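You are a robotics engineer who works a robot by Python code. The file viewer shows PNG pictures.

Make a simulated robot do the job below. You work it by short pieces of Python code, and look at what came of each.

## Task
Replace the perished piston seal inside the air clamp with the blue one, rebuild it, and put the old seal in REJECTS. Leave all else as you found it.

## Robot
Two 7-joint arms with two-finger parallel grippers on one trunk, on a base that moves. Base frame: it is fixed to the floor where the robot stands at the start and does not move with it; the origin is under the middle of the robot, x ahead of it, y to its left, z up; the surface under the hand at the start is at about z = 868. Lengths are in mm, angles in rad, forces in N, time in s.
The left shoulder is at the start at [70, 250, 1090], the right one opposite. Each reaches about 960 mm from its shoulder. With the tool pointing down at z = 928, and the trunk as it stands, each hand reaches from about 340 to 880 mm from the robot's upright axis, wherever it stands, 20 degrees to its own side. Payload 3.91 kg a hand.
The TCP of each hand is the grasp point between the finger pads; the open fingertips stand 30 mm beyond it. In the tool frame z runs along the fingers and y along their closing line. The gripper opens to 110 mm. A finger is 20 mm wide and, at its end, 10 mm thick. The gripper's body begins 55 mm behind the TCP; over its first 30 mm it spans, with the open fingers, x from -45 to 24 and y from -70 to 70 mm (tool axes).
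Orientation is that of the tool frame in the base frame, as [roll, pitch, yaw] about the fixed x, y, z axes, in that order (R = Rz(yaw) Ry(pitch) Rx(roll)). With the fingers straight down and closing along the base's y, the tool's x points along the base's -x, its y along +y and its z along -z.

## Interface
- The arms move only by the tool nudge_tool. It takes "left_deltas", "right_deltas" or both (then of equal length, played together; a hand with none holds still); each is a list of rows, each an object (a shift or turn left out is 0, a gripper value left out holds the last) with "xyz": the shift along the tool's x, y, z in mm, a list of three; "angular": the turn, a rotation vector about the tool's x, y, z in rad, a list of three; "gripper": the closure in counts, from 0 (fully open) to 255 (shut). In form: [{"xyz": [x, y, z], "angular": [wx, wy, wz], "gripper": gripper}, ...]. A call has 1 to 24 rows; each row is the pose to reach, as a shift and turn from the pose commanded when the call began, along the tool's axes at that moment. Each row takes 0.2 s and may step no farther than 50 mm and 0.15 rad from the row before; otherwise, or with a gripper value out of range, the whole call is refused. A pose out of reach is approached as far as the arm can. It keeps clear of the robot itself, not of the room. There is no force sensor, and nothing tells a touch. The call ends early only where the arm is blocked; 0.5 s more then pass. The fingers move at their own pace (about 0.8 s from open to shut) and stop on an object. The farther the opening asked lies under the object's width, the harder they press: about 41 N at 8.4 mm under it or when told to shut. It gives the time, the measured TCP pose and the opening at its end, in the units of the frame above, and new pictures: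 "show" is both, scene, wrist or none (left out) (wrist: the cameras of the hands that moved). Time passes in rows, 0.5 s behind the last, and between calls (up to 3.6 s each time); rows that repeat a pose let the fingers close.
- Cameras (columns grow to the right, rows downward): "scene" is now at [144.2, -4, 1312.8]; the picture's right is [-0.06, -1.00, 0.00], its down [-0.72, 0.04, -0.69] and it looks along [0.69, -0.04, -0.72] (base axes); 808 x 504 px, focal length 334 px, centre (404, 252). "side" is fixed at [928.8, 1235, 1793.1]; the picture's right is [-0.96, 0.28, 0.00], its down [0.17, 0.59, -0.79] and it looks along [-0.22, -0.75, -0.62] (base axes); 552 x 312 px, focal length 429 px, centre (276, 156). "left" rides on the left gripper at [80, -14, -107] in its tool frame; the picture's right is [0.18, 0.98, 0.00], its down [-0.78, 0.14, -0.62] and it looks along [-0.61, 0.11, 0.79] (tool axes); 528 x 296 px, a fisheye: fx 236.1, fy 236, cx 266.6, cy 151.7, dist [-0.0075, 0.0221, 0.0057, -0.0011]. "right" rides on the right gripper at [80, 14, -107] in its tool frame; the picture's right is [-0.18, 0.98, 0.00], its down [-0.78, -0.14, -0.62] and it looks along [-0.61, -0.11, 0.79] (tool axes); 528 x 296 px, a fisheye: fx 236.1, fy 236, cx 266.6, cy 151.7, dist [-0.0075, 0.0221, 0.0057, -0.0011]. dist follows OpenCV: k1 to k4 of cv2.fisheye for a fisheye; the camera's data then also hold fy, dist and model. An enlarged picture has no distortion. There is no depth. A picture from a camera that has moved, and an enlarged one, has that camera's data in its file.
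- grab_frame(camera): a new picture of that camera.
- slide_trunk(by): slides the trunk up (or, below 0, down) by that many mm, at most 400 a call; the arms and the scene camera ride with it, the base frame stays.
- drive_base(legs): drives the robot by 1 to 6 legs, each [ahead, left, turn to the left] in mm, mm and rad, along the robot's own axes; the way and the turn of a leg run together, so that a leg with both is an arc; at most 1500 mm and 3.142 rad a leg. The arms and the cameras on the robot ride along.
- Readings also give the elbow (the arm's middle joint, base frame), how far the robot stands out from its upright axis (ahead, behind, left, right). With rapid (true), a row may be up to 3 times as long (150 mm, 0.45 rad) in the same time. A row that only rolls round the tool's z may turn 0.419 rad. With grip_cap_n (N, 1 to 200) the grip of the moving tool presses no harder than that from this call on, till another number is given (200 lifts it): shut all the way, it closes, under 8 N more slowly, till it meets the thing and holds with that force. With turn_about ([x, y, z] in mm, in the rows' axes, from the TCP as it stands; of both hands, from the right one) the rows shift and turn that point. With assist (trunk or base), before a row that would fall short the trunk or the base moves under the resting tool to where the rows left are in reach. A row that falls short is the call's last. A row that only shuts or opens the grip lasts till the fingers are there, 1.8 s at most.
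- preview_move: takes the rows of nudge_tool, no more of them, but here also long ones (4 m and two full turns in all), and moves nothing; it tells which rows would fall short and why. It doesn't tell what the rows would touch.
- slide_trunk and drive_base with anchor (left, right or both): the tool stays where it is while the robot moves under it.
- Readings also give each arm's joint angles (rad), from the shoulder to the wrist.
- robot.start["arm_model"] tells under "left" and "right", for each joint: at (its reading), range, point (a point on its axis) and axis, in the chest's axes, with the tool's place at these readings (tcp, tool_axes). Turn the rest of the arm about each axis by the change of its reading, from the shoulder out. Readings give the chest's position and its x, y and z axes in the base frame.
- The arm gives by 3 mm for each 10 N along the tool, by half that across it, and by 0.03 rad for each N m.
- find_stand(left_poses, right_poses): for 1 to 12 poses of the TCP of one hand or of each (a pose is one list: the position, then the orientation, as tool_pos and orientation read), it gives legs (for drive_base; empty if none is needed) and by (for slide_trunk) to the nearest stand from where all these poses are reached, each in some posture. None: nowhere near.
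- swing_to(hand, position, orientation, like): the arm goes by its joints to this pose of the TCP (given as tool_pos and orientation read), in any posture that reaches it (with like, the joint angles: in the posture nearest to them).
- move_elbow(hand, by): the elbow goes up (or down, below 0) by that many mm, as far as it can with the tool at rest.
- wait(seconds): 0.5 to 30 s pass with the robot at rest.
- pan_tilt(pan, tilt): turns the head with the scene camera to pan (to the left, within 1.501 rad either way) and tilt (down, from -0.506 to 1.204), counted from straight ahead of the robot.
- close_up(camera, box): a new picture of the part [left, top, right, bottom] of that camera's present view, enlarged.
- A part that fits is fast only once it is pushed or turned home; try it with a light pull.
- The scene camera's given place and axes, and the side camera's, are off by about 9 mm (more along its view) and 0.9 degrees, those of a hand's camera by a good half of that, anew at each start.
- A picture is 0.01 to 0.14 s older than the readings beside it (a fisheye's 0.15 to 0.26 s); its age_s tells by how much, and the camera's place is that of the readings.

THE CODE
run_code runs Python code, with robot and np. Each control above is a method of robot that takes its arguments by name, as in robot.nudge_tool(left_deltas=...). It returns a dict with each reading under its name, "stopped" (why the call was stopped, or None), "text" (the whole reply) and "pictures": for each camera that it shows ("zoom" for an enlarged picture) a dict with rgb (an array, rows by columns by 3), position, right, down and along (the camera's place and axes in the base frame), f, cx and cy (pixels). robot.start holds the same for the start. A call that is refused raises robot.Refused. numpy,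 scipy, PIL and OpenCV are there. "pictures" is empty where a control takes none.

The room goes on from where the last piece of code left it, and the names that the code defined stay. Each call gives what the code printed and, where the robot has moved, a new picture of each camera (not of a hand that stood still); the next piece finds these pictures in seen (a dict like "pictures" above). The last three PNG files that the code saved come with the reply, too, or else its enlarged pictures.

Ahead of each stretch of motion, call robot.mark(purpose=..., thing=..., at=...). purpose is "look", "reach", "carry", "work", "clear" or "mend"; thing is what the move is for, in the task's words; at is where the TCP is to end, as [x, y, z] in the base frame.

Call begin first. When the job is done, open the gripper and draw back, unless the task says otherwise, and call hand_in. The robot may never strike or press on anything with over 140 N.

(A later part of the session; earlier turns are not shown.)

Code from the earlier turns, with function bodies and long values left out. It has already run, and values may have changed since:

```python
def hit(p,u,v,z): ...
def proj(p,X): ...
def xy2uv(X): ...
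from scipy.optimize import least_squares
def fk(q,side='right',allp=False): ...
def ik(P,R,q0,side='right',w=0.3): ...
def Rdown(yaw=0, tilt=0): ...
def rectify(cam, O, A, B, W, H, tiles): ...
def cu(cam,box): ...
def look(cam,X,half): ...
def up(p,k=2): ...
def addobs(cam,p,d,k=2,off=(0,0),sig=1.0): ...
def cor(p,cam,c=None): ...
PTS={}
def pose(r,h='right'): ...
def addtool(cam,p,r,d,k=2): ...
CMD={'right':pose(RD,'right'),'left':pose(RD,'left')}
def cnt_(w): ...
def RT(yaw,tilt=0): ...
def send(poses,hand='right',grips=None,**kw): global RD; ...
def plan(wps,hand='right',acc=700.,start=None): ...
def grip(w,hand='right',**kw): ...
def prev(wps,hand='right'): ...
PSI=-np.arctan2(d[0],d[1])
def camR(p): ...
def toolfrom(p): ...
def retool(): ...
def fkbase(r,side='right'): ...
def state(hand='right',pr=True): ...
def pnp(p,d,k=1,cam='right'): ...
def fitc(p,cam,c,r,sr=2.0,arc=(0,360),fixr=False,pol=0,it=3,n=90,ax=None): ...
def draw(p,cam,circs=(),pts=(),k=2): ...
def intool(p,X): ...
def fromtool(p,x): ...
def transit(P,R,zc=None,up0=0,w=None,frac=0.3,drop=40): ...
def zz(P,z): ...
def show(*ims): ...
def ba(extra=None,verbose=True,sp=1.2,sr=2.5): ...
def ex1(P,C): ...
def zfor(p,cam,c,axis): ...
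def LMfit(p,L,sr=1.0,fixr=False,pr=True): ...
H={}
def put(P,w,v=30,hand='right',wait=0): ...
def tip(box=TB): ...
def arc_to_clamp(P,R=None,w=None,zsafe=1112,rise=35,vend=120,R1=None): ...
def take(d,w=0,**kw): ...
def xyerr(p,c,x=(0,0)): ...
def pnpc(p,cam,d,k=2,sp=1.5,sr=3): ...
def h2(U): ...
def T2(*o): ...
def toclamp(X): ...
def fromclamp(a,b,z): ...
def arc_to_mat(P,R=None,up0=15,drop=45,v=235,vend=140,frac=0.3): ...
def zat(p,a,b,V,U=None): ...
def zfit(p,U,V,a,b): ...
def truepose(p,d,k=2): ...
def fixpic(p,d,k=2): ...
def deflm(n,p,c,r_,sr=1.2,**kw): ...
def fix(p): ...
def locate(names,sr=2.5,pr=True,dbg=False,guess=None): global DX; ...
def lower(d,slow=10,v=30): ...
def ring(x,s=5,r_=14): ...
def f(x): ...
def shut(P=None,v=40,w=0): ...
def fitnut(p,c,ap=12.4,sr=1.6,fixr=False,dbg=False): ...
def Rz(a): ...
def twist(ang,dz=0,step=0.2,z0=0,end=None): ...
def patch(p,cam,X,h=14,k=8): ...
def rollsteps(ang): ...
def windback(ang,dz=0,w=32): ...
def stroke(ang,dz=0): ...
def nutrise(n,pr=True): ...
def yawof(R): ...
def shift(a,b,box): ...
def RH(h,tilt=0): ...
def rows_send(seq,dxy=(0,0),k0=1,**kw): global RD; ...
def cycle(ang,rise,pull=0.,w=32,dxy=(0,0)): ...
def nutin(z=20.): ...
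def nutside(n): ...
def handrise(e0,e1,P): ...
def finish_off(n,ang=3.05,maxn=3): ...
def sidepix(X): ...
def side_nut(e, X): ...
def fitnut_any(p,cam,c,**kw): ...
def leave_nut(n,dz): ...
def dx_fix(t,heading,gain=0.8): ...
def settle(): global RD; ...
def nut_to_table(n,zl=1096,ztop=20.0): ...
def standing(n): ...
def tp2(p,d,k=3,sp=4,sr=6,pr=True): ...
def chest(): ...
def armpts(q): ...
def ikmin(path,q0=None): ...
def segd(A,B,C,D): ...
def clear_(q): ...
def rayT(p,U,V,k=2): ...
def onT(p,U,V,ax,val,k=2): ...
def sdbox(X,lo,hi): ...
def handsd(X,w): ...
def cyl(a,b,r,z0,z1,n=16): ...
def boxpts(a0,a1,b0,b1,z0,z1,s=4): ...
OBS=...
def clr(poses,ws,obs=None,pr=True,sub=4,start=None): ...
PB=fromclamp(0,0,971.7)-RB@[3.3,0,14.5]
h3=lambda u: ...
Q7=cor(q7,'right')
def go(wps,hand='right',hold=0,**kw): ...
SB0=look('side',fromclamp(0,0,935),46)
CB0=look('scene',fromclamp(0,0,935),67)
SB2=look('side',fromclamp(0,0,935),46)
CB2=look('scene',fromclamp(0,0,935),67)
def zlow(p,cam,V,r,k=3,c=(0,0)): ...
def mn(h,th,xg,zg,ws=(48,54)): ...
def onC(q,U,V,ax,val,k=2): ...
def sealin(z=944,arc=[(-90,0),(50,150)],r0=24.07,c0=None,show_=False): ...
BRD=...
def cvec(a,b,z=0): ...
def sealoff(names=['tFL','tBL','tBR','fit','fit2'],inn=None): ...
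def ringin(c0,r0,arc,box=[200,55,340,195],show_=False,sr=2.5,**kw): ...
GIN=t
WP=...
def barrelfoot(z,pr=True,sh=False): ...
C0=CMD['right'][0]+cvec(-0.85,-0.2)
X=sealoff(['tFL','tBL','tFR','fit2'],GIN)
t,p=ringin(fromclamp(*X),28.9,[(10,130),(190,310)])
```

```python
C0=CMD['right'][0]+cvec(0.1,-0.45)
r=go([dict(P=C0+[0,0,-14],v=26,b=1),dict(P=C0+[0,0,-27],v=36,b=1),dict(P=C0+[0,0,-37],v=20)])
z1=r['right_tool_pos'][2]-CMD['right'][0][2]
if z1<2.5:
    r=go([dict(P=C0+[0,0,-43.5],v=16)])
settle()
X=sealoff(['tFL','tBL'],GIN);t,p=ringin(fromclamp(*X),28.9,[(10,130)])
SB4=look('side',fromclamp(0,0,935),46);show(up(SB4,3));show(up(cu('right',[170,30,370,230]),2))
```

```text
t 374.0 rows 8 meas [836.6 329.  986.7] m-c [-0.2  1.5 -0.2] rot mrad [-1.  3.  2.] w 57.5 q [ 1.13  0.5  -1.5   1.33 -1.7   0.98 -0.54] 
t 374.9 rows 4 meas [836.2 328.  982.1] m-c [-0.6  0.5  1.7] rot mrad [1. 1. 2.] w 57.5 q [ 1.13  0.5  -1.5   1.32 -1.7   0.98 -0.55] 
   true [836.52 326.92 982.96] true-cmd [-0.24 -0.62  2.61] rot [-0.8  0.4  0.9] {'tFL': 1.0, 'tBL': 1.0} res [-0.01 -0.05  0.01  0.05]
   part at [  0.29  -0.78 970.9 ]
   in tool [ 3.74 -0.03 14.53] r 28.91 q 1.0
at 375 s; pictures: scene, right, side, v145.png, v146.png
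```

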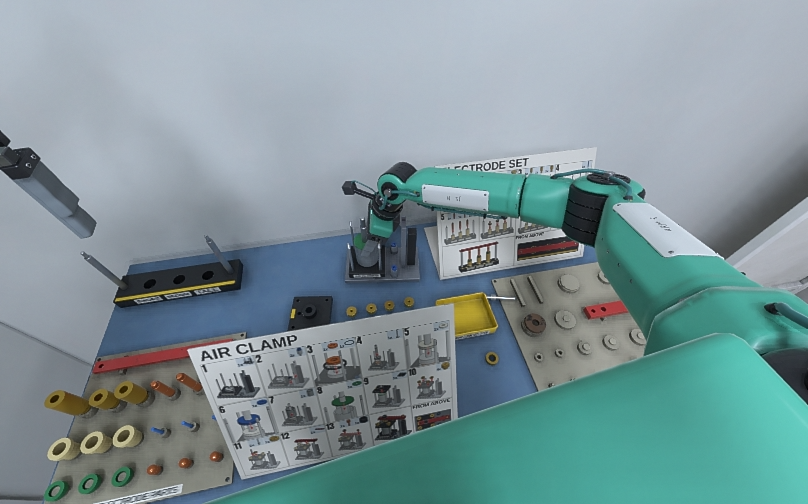

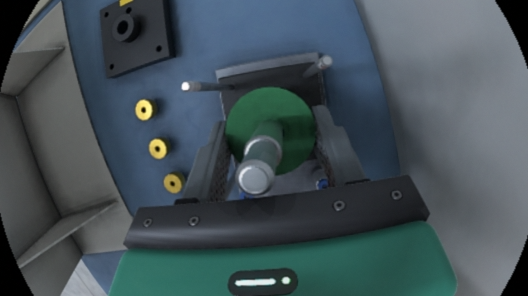

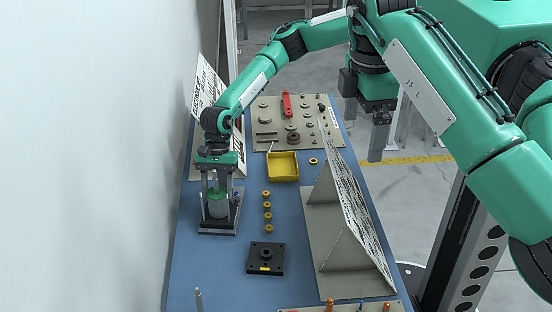

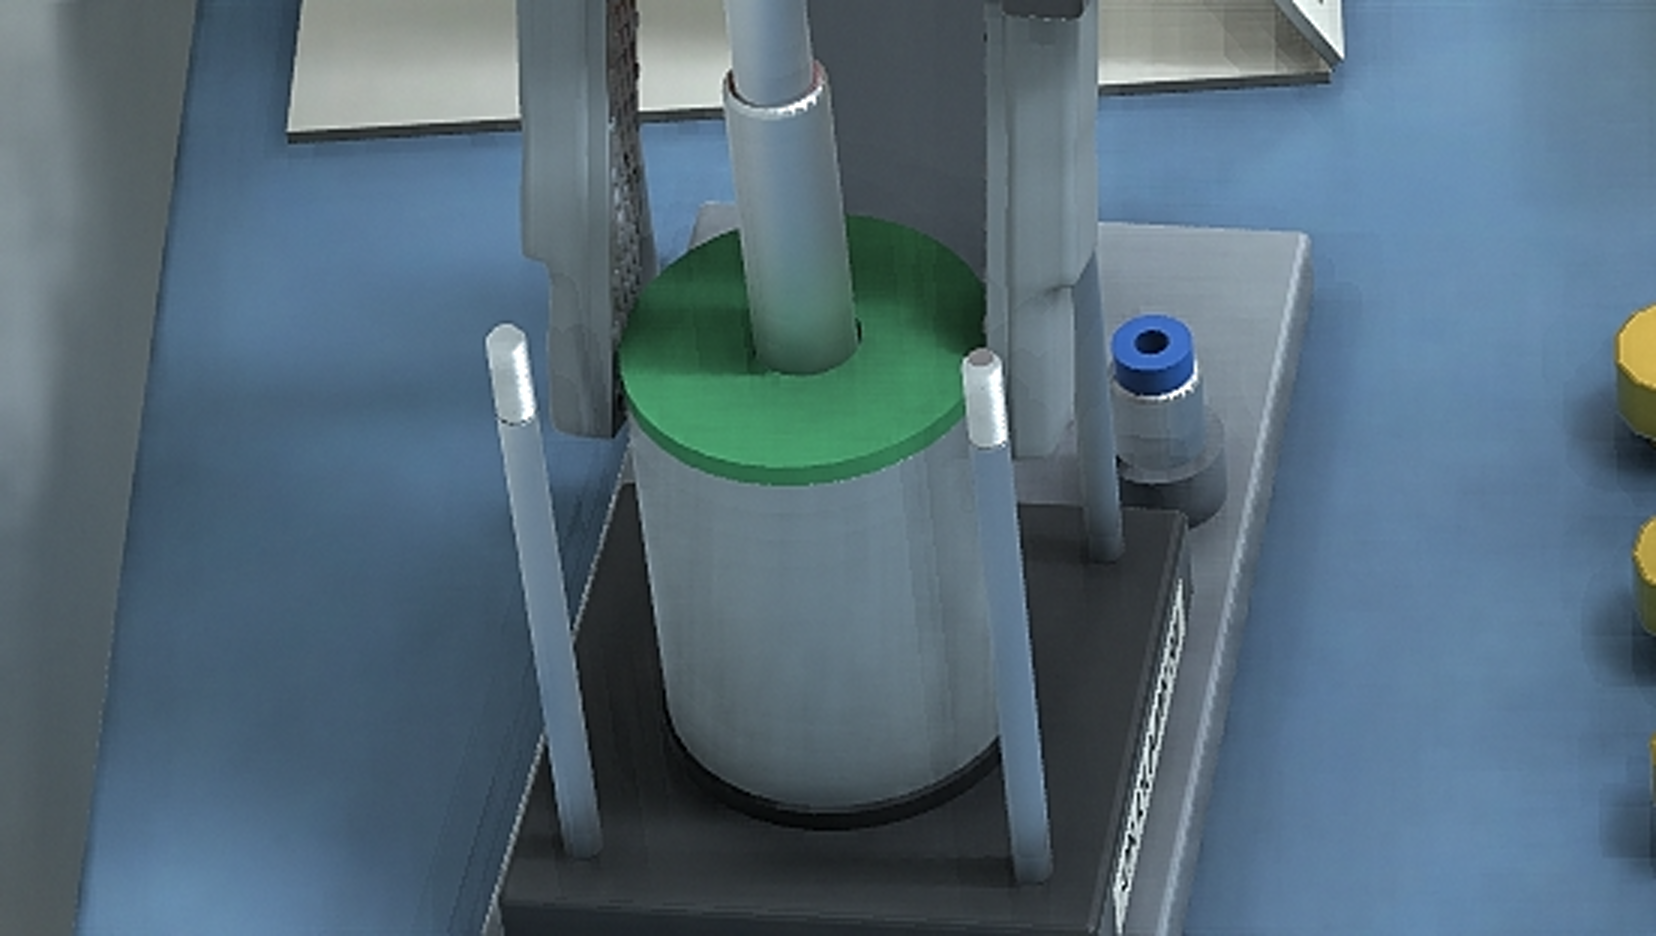

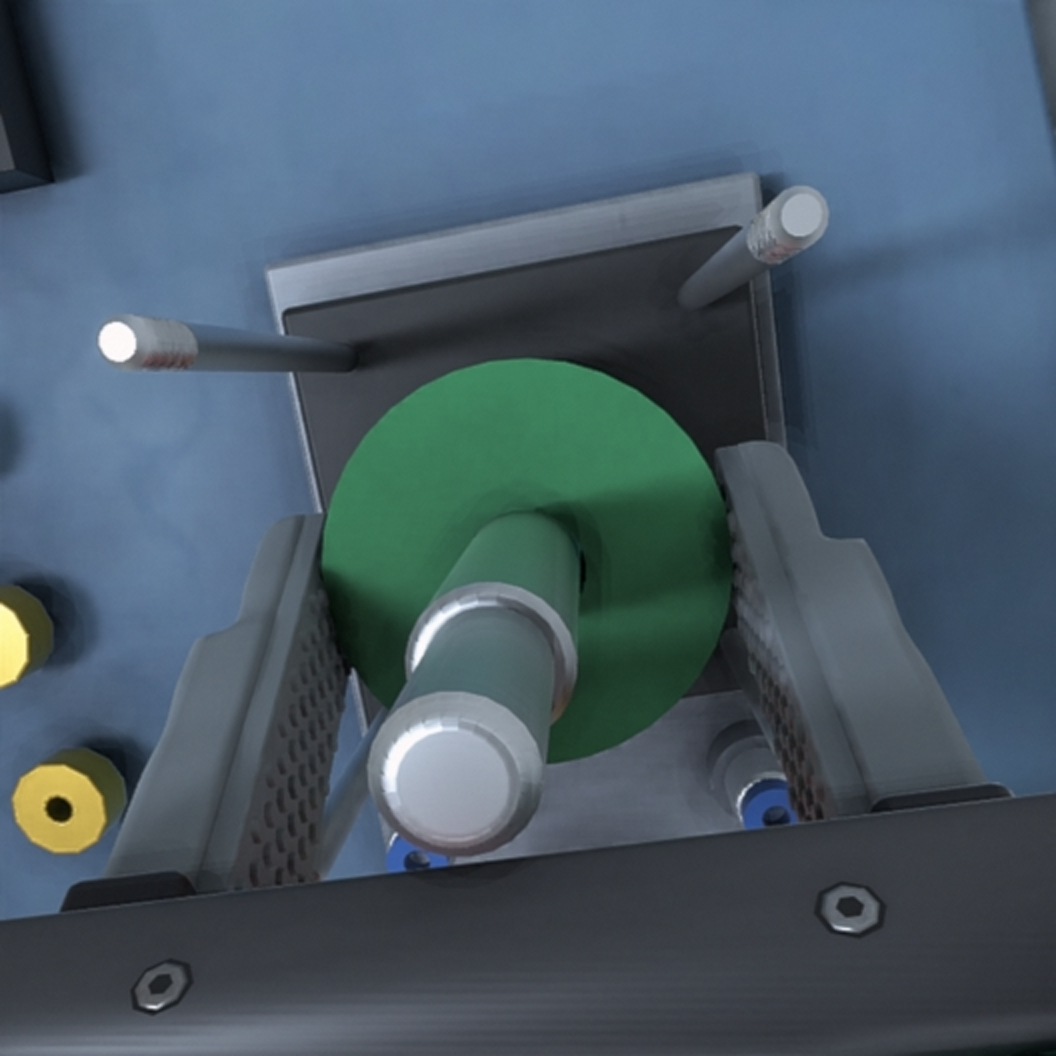

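```python
C0=CMD['right'][0]+cvec(0,0.4);zn=983.3
Pz=lambda z:(np.r_[C0[:2],z],CMD['right'][1])
r=send([Pz(zn-6),Pz(zn-6.5),Pz(zn-2),Pz(zn+1.6)]);settle()
X=sealoff(['tFL','tBL'],GIN);t,p=ringin(fromclamp(*X),28.9,[(10,130)])
SB5=look('side',fromclamp(0,0,935),46)
for s in (SB0,SB4,SB5):
    c,r_,qq=fitc(s,'side',fromclamp(0,0,971.7),29,sr=2.5,arc=[(170,330)],fixr=True);print(toclamp(c).round(2),round(qq,2))
show(np.hstack([up(s,3)[300:900,560:1100] for s in (SB0,SB4,SB5)]))
```

```text
t 376.8 rows 4 meas [836.7 329.5 984.7] m-c [-0.2  1.6 -0.2] rot mrad [-1.  3.  2.] w 57.5 q [ 1.13  0.5  -1.5   1.32 -1.7   0.98 -0.55] 
   true [837.44 327.77 985.22] true-cmd [ 0.53 -0.14  0.32] rot [-2.6  1.1  1.1] {'tFL': 1.0, 'tBL': 1.0} res [-0.01 -0.02  0.02  0.02]
   part at [  0.84   0.32 973.15]
   in tool [ 3.73 -0.03 14.53] r 28.83 q 1.0
[  0.21   0.14 971.7 ] 0.62
[  0.32  -0.59 971.7 ] 0.65
[  1.43  -2.04 971.7 ] 0.65
at 377 s; pictures: scene, side, v147.png
```

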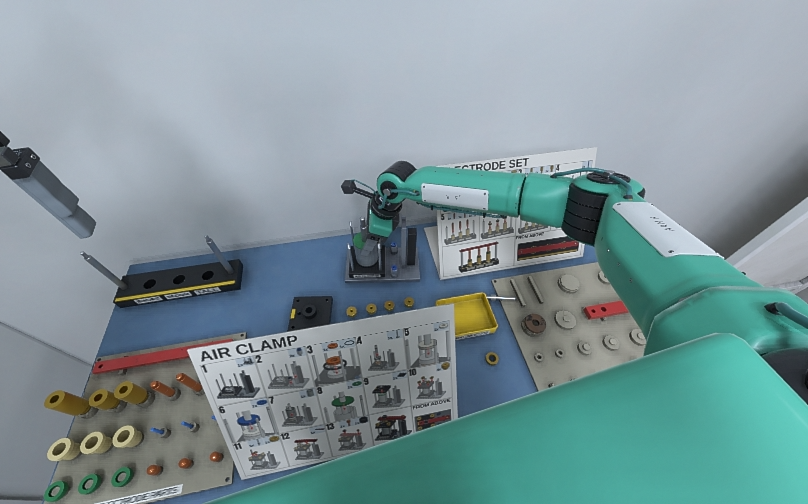

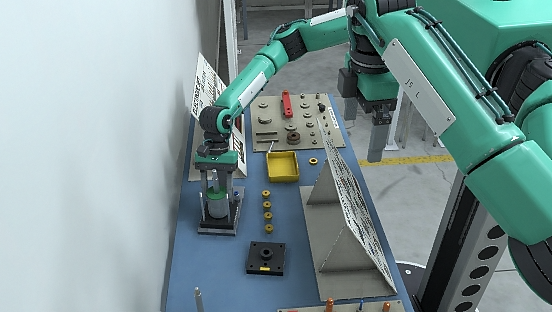

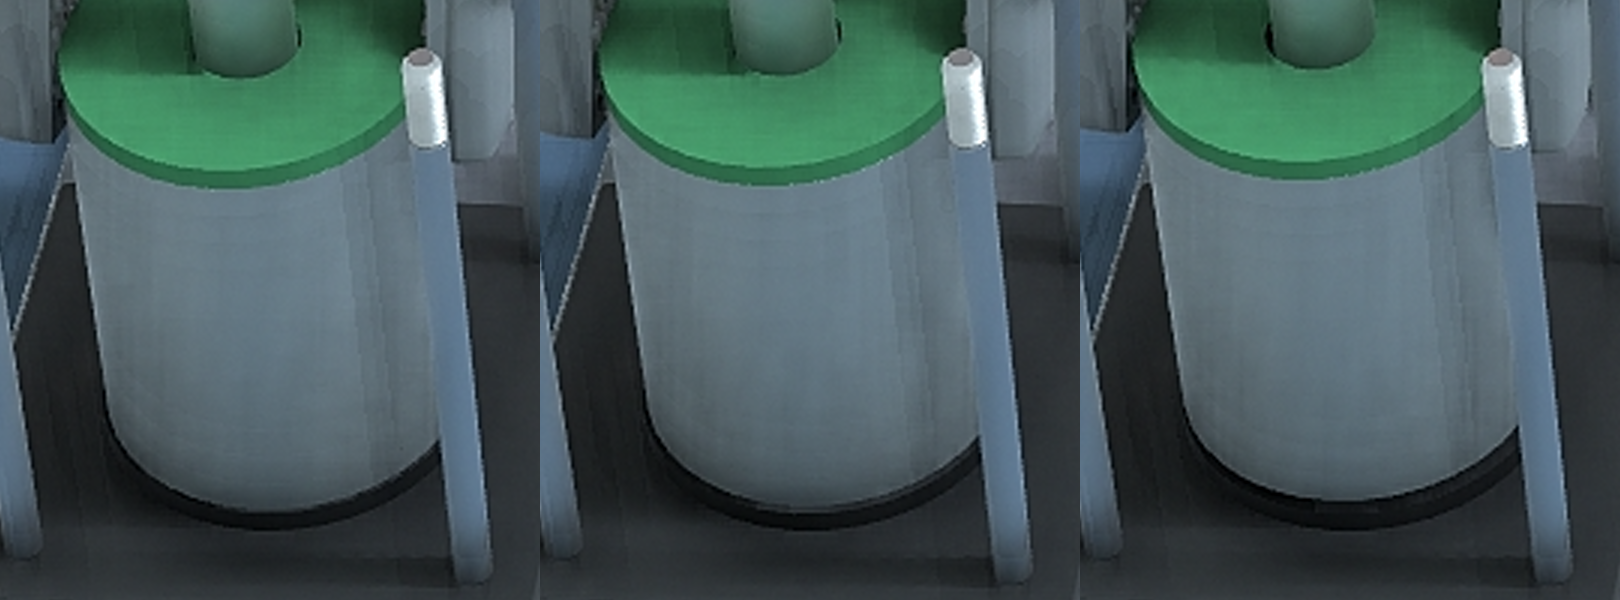

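```python
C0=CMD['right'][0]+cvec(-0.55,-0.2);zn=982.7
r=send([Pz(zn+7),Pz(zn+11),Pz(zn+7),Pz(zn+2),Pz(zn-2),Pz(zn-6),Pz(zn-6),Pz(zn-0.7)]);settle()
X=sealoff(['tFL','tBL'],GIN)
SB6=look('side',fromclamp(0,0,935),46)
c,r_,qq=fitc(SB6,'side',fromclamp(0,0,971.7),29,sr=2.5,arc=[(170,330)],fixr=True);print(toclamp(c).round(2),round(qq,2))
show(np.hstack([up(s,3)[300:900,560:1100] for s in (SB0,SB6)]))
A=CMD['right'][0];E=H['plate'][0]+[0,0,42]
WP=[dict(P=A+[0,0,35],v=100,b=10),dict(P=A+[0,0,125],v=200,b=22),dict(P=np.r_[E[:2]+(A[:2]-E[:2])*0.3,1098],R=H['plate'][1],b=55,w=110),dict(P=np.r_[E[:2],1050],b=40),dict(P=E,v=180)]
pp,gs=plan(WP);print(len(pp),gs);clr(pp,68,{**OBS,**BRD},start=CMD['right']);clr(pp[5:],110,{**OBS,**BRD});prev(WP)
```

```text
t 379.3 rows 8 meas [837.4 329.6 983.1] m-c [1.1 1.7 1.1] rot mrad [-1.  2.  1.] w 57.5 q [ 1.13  0.5  -1.5   1.32 -1.7   0.98 -0.55] 
   true [836.45 328.47 982.66] true-cmd [0.12 0.55 0.66] rot [-1.4  1.6  3.6] {'tFL': 1.0, 'tBL': 0.43} res [-0.01  0.01]
   part at [ -0.38   0.63 970.59]
[ -0.13   0.77 971.7 ] 0.68
13 [None, None, None, None, 0, 0, 0, 0, 0, 0, 0, 0, 0]
{'rod': (3.4, 'body', 0), 'fork': (10.3, 'box', 0), 'tFL': (20.4, 'tip', 2), 'tBL': (20.6, 'tip', 0), 'tFR': (3.4, 'fing', 0), 'tBR': (3.2, 'fing', 0), 'elb': (84.4, 'wrist', 0), 'airb': (92.9, 'body', 9), 'wall': (90.4, 'body', 0)}
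{'rod': (40.3, 'tip', 0), 'fork': (138.4, 'tip', 0), 'tFL': (69.5, 'tip', 1), 'tBL': (72.9, 'tip', 0), 'tFR': (105.9, 'tip', 0), 'tBR': (105.2, 'tip', 0), 'elb': (209.4, 'box', 0), 'airb': (87.9, 'block', 3), 'wall': (123.6, 'fing', 0)}
13 every row is in reach
at 380 s; pictures: scene, side, v148.png
```

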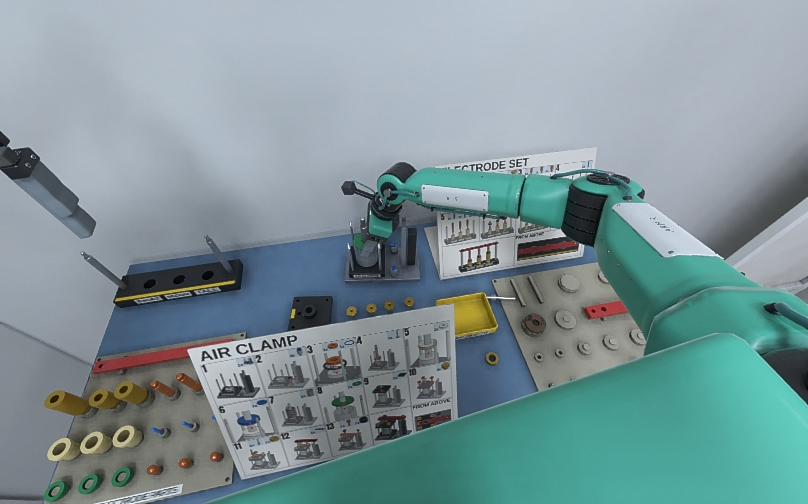

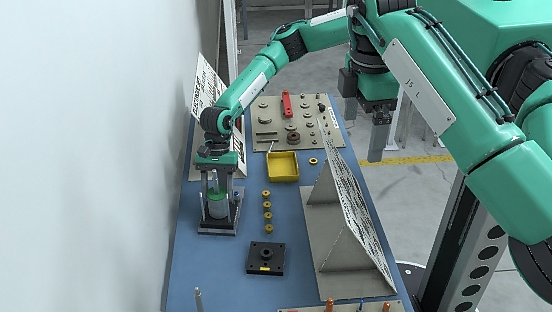

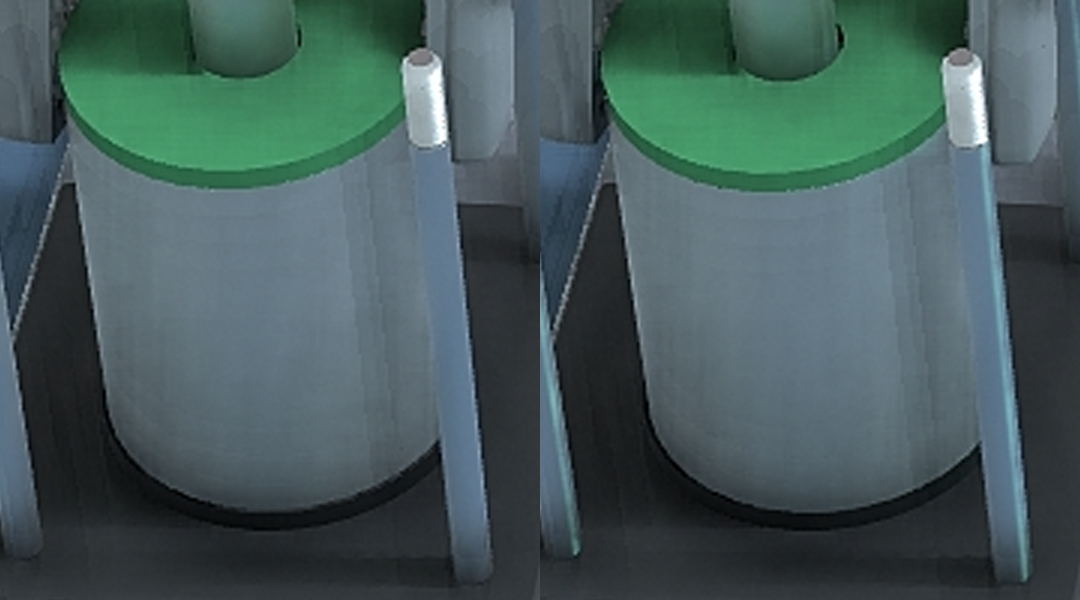

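```python
robot.mark(purpose='clear',thing='barrel with its gasket',at=[float(x) for x in A+[0,0,125]])
r=grip(68)
robot.mark(purpose='reach',thing='top plate',at=[float(x) for x in H['plate'][0]])
E=H['plate'][0]+[0,0,24];WP[-1]['P']=E
r=go(WP);settle();state()
def platein(z0=13.5,show_=False,guess=None):
    p=cu('right',[170,20,370,220]);P,R=toolfrom(p)
    c0=P+R@np.array([0,0,z0]) if guess is None else np.array(guess)
    yaw=PSI;loc=np.array([[-36,36],[36,36],[36,-36],[-36,-36],[0,27.0]]);rr=[4.0,4.0,4.0,4.0,4.6];cs=[]
    for l,r0 in zip(loc,rr):
        c,r_,qq=fitc(p,'right',c0+Rz(yaw)@np.r_[l,0],r0,sr=2.4,pol=1);cs.append((c,r_,qq))
    q=cor(p,'right');uv=np.array([proj(q,c)[0] for c,_,_ in cs]);w=np.array([qq>0.6 for _,_,qq in cs],float);w[4]*=0.3
    def f(x): return ((proj(q,x[:3]+np.c_[loc,np.zeros(5)]@Rz(x[3]).T)-uv)*w[:,None]).ravel()
    s=least_squares(f,np.r_[c0,yaw],loss='soft_l1');t=intool(p,s.x[:3]);dy=s.x[3]+np.pi/2-yawof(R)
    print('   plate in tool',t.round(2),'yaw-tool',round(dy*1000,1),'res',np.abs(s.fun).max().round(2),[(round(r_,2),round(qq,2)) for _,r_,qq in cs])
    if show_: show(draw(p,'right',[(c,r_) for c,r_,_ in cs],k=2))
    return t,dy,p
t,dy,p=platein(13.5+24,True)
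```

```text
t 380.5 rows 1 meas [836.1 330.1 981.6] m-c [-0.2  2.2 -0.4] rot mrad [-1.  2.  2.] w 68.1 q [ 1.12  0.5  -1.5   1.32 -1.7   0.98 -0.55] 
t 383.7 rows 14 meas [746.8 518.  911.8] m-c [-1.   1.3 -0.7] rot mrad [-3.  4.  2.] w 110.1 q [ 1.14  0.03 -1.77  1.18 -1.91  1.23 -0.05] 
   cam-tool [747.8 517.1 913.8] cam-c [-0.   0.4  1.3] rot [-1.  1.  3.]
   plate in tool [ 0.32  0.46 36.64] yaw-tool -0.4 res 0.29 [(np.float64(3.96), 0.96), (np.float64(3.89), 0.8), (np.float64(3.75), 0.94), (np.float64(3.77), 0.89), (np.float64(4.64), 0.73)]
at 384 s; pictures: scene, right, side, v149.png
```

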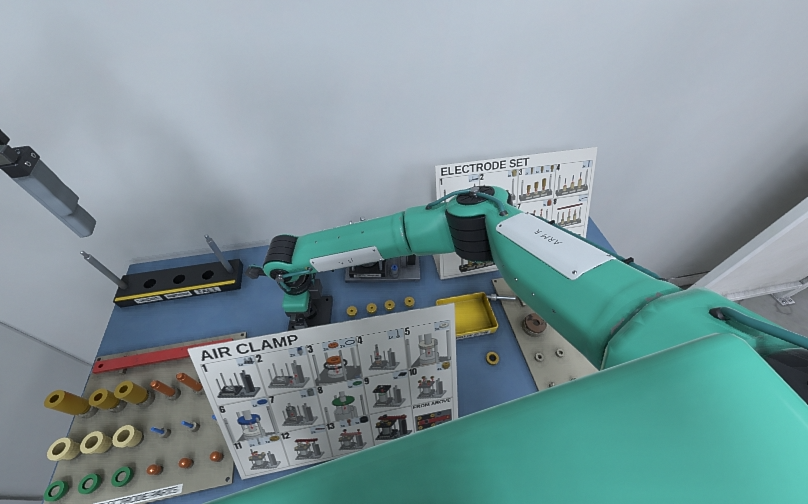

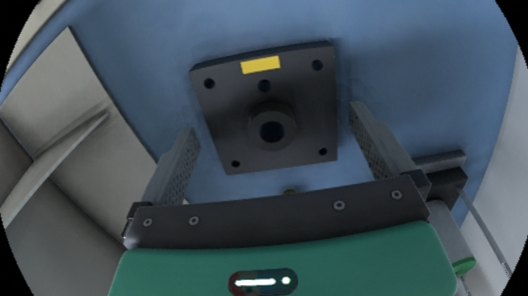

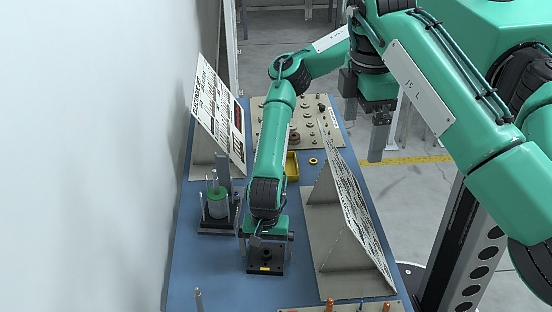

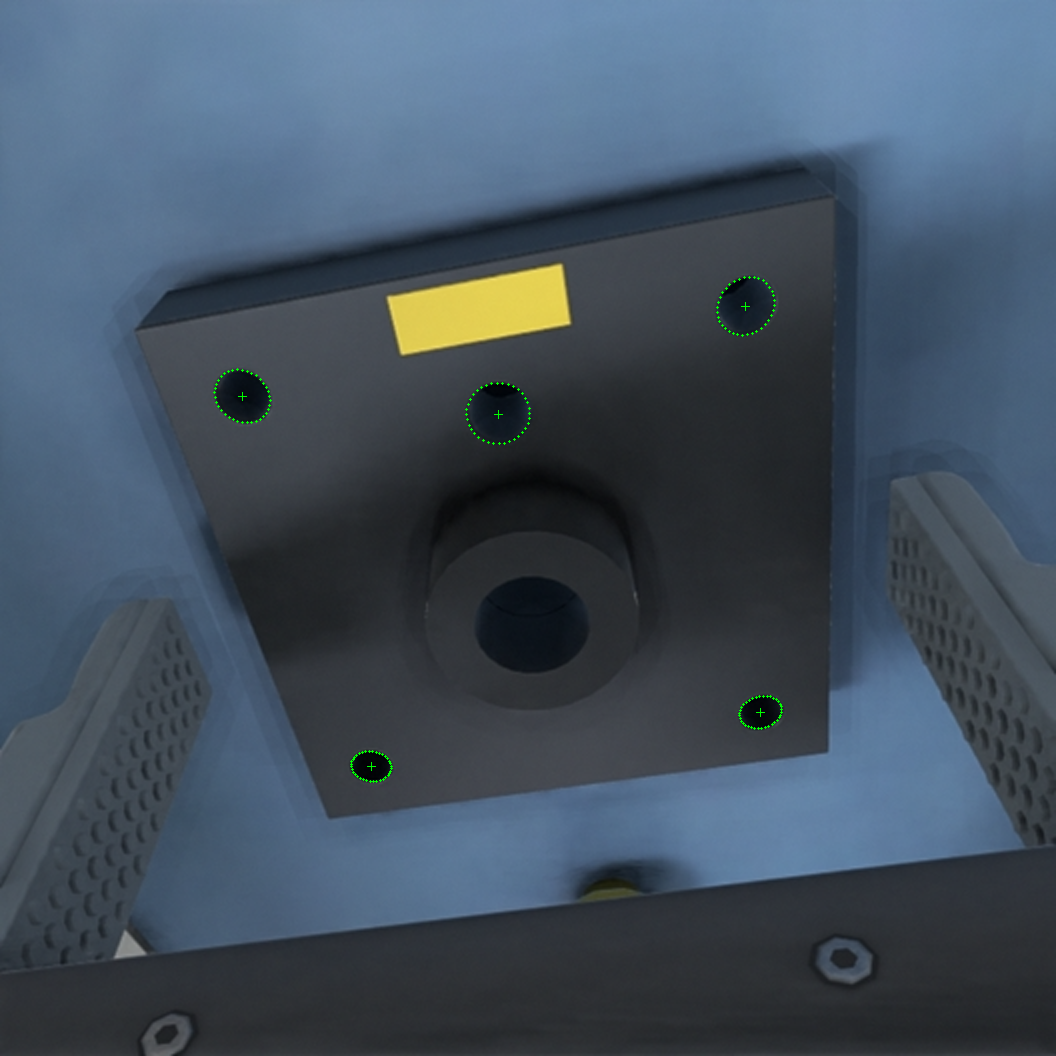

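```python
P,R=toolfrom(p);d=R@(t-np.array([0,0,14.3]));print(d)
ps_,_=plan([dict(P=CMD['right'][0]+d,v=60)])
r=send(ps_+[ps_[-1]]*2,'right',[None]*len(ps_)+[255,255])
PIN_,PYAW,p=platein(14.3,True);Pp,Rp=state()
```

```text
[  0.51   0.11 -22.34]
t 385.9 rows 5 meas [748.2 517.4 890.5] m-c [-0.1  0.6  0.3] rot mrad [-4.  2.  2.] w 95.7 q [ 1.11  0.01 -1.78  1.13 -1.92  1.2  -0.08] 
   plate in tool [ 0.21 -0.17 13.82] yaw-tool 1.1 res 0.2 [(np.float64(3.95), 0.97), (np.float64(3.87), 0.82), (np.float64(3.74), 0.8), (np.float64(3.78), 0.86), (np.float64(4.57), 0.73)]
   cam-tool [748.1 517.1 890.9] cam-c [-0.2  0.2  0.7] rot [-5.  3.  5.]
at 386 s; pictures: scene, right, side, v150.png
```

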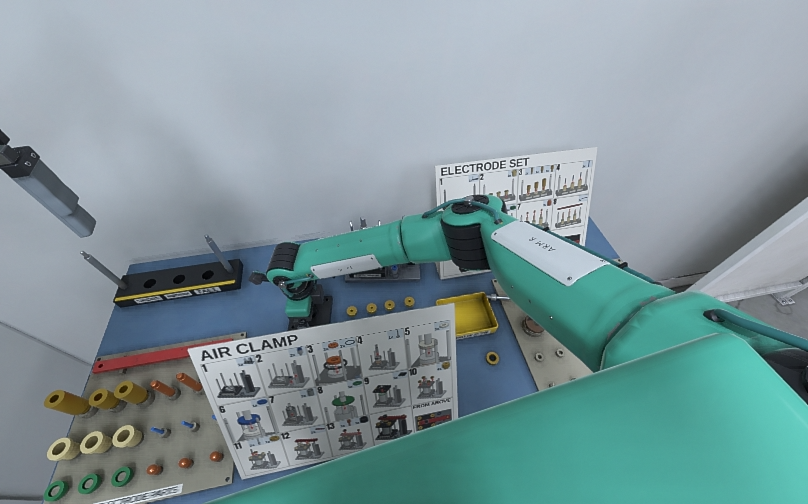

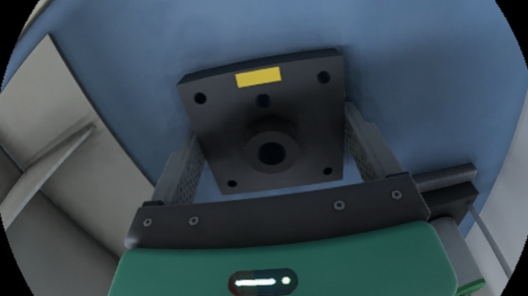

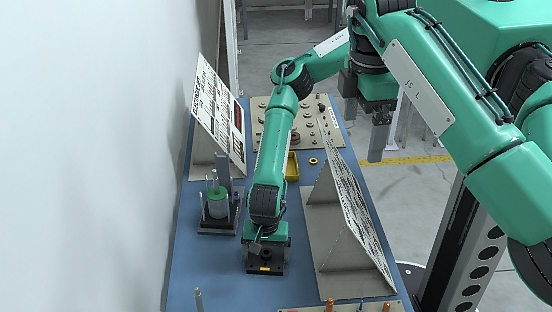

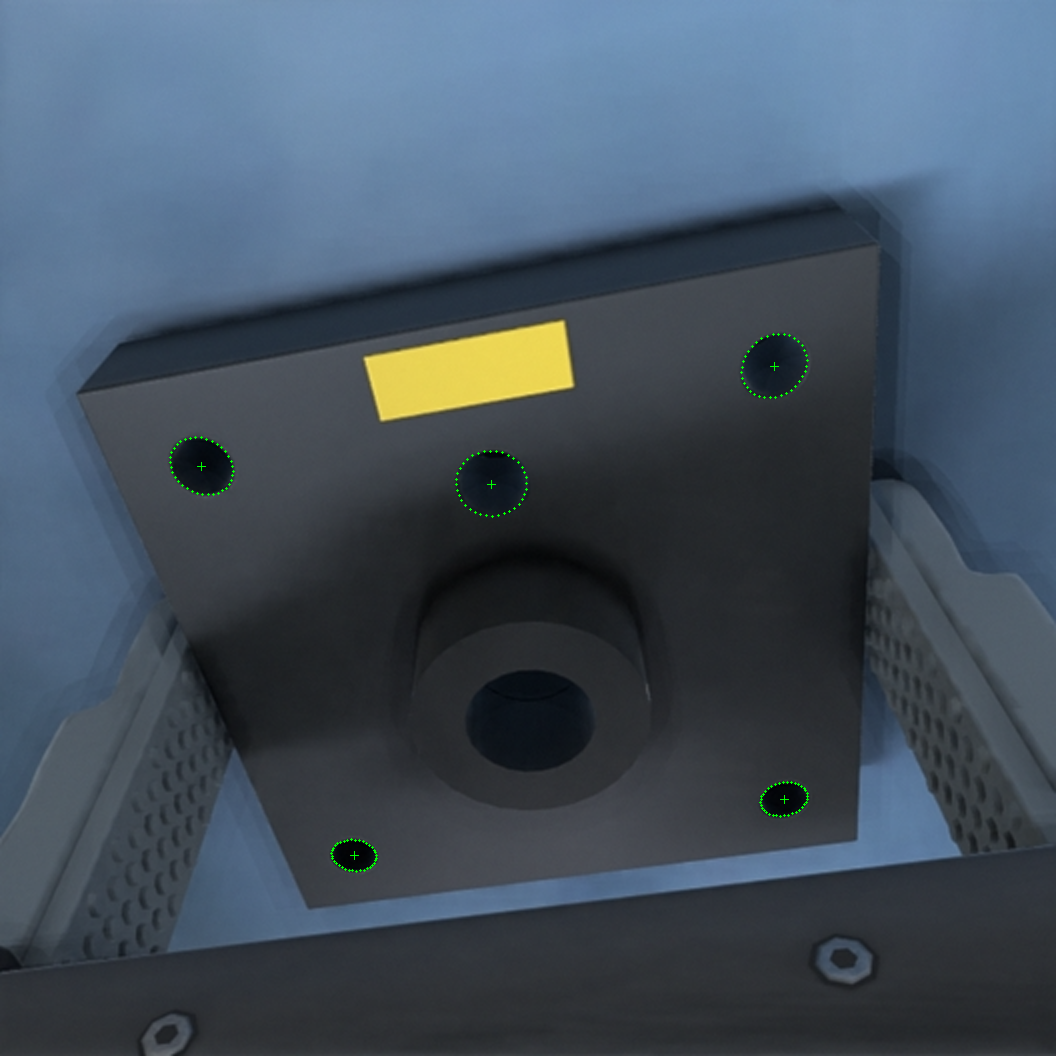

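```python
A=CMD['right'][0];RP=CMD['right'][1]
E=fromclamp(0.1,0,1062+17.4)-RP@PIN_-np.array([0,0.5,0])
robot.mark(purpose='carry',thing='top plate',at=[float(x) for x in fromclamp(0,0,1002.9)])
WP=[dict(P=A+[0,0,15],v=70,b=5),dict(P=np.r_[A[:2],1108],b=60,v=190),dict(P=np.r_[E[:2],1110],b=12,v=170),dict(P=E,v=70)]
pp,gs=plan(WP);print(len(pp),E)
for P,R in pp: print(toclamp(P+R@PIN_-[0,0,17.4]).round(0),end='')
r=go(WP);settle();state()
t,dy,p=platein(13.8)
K19=cu('right',[190,0,350,160])
for n,(a,b) in dict(kFL=(-48,48),kBL=(48,48)).items(): pass
PTS['kFL']=hit(Q7,h3(473),h3(533),893);PTS['kBL']=hit(Q7,h3(1068),h3(424),893)
show(draw(K19,'right',[],[PTS[n] for n in ['tipFL','tipBL','bFL2','bBL2','kFL','kBL']],k=3))
SP1=look('side',fromclamp(0,0,1030),46);CP1=look('scene',fromclamp(0,0,1010),67);show(up(SP1,3));show(up(CP1,2))
```

```text
14 [ 840.    335.53 1093.22]
[-150.  136.  869.][-150.  136.  893.][-150.  136.  929.][-150.  136.  965.][-150.  136. 1001.][-149.  135. 1036.][-136.  123. 1065.][-114.  103. 1077.][ -90.   81. 1078.][ -67.   60. 1078.][ -43.   39. 1078.][ -19.   17. 1079.][  -0.    0. 1072.][   0.   -0. 1062.]t 389.2 rows 14 meas [ 839.9  335.6 1093.1] m-c [-0.1  0.1 -0.1] rot mrad [-1.  3.  2.] w 95.9 q [ 1.4   0.38 -1.61  1.33 -1.71  1.44 -0.35] 
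   cam-tool [ 840.1  334.6 1093.2] cam-c [ 0.1 -1.  -0. ] rot [-2.  2.  5.]
   plate in tool [ 0.2  -0.23 13.9 ] yaw-tool 1.5 res 0.36 [(np.float64(3.89), 0.97), (np.float64(3.83), 0.88), (np.float64(3.69), 0.84), (np.float64(3.76), 0.88), (np.float64(4.58), 0.86)]
at 390 s; pictures: scene, right, side, v151.png, v152.png, v153.png
```

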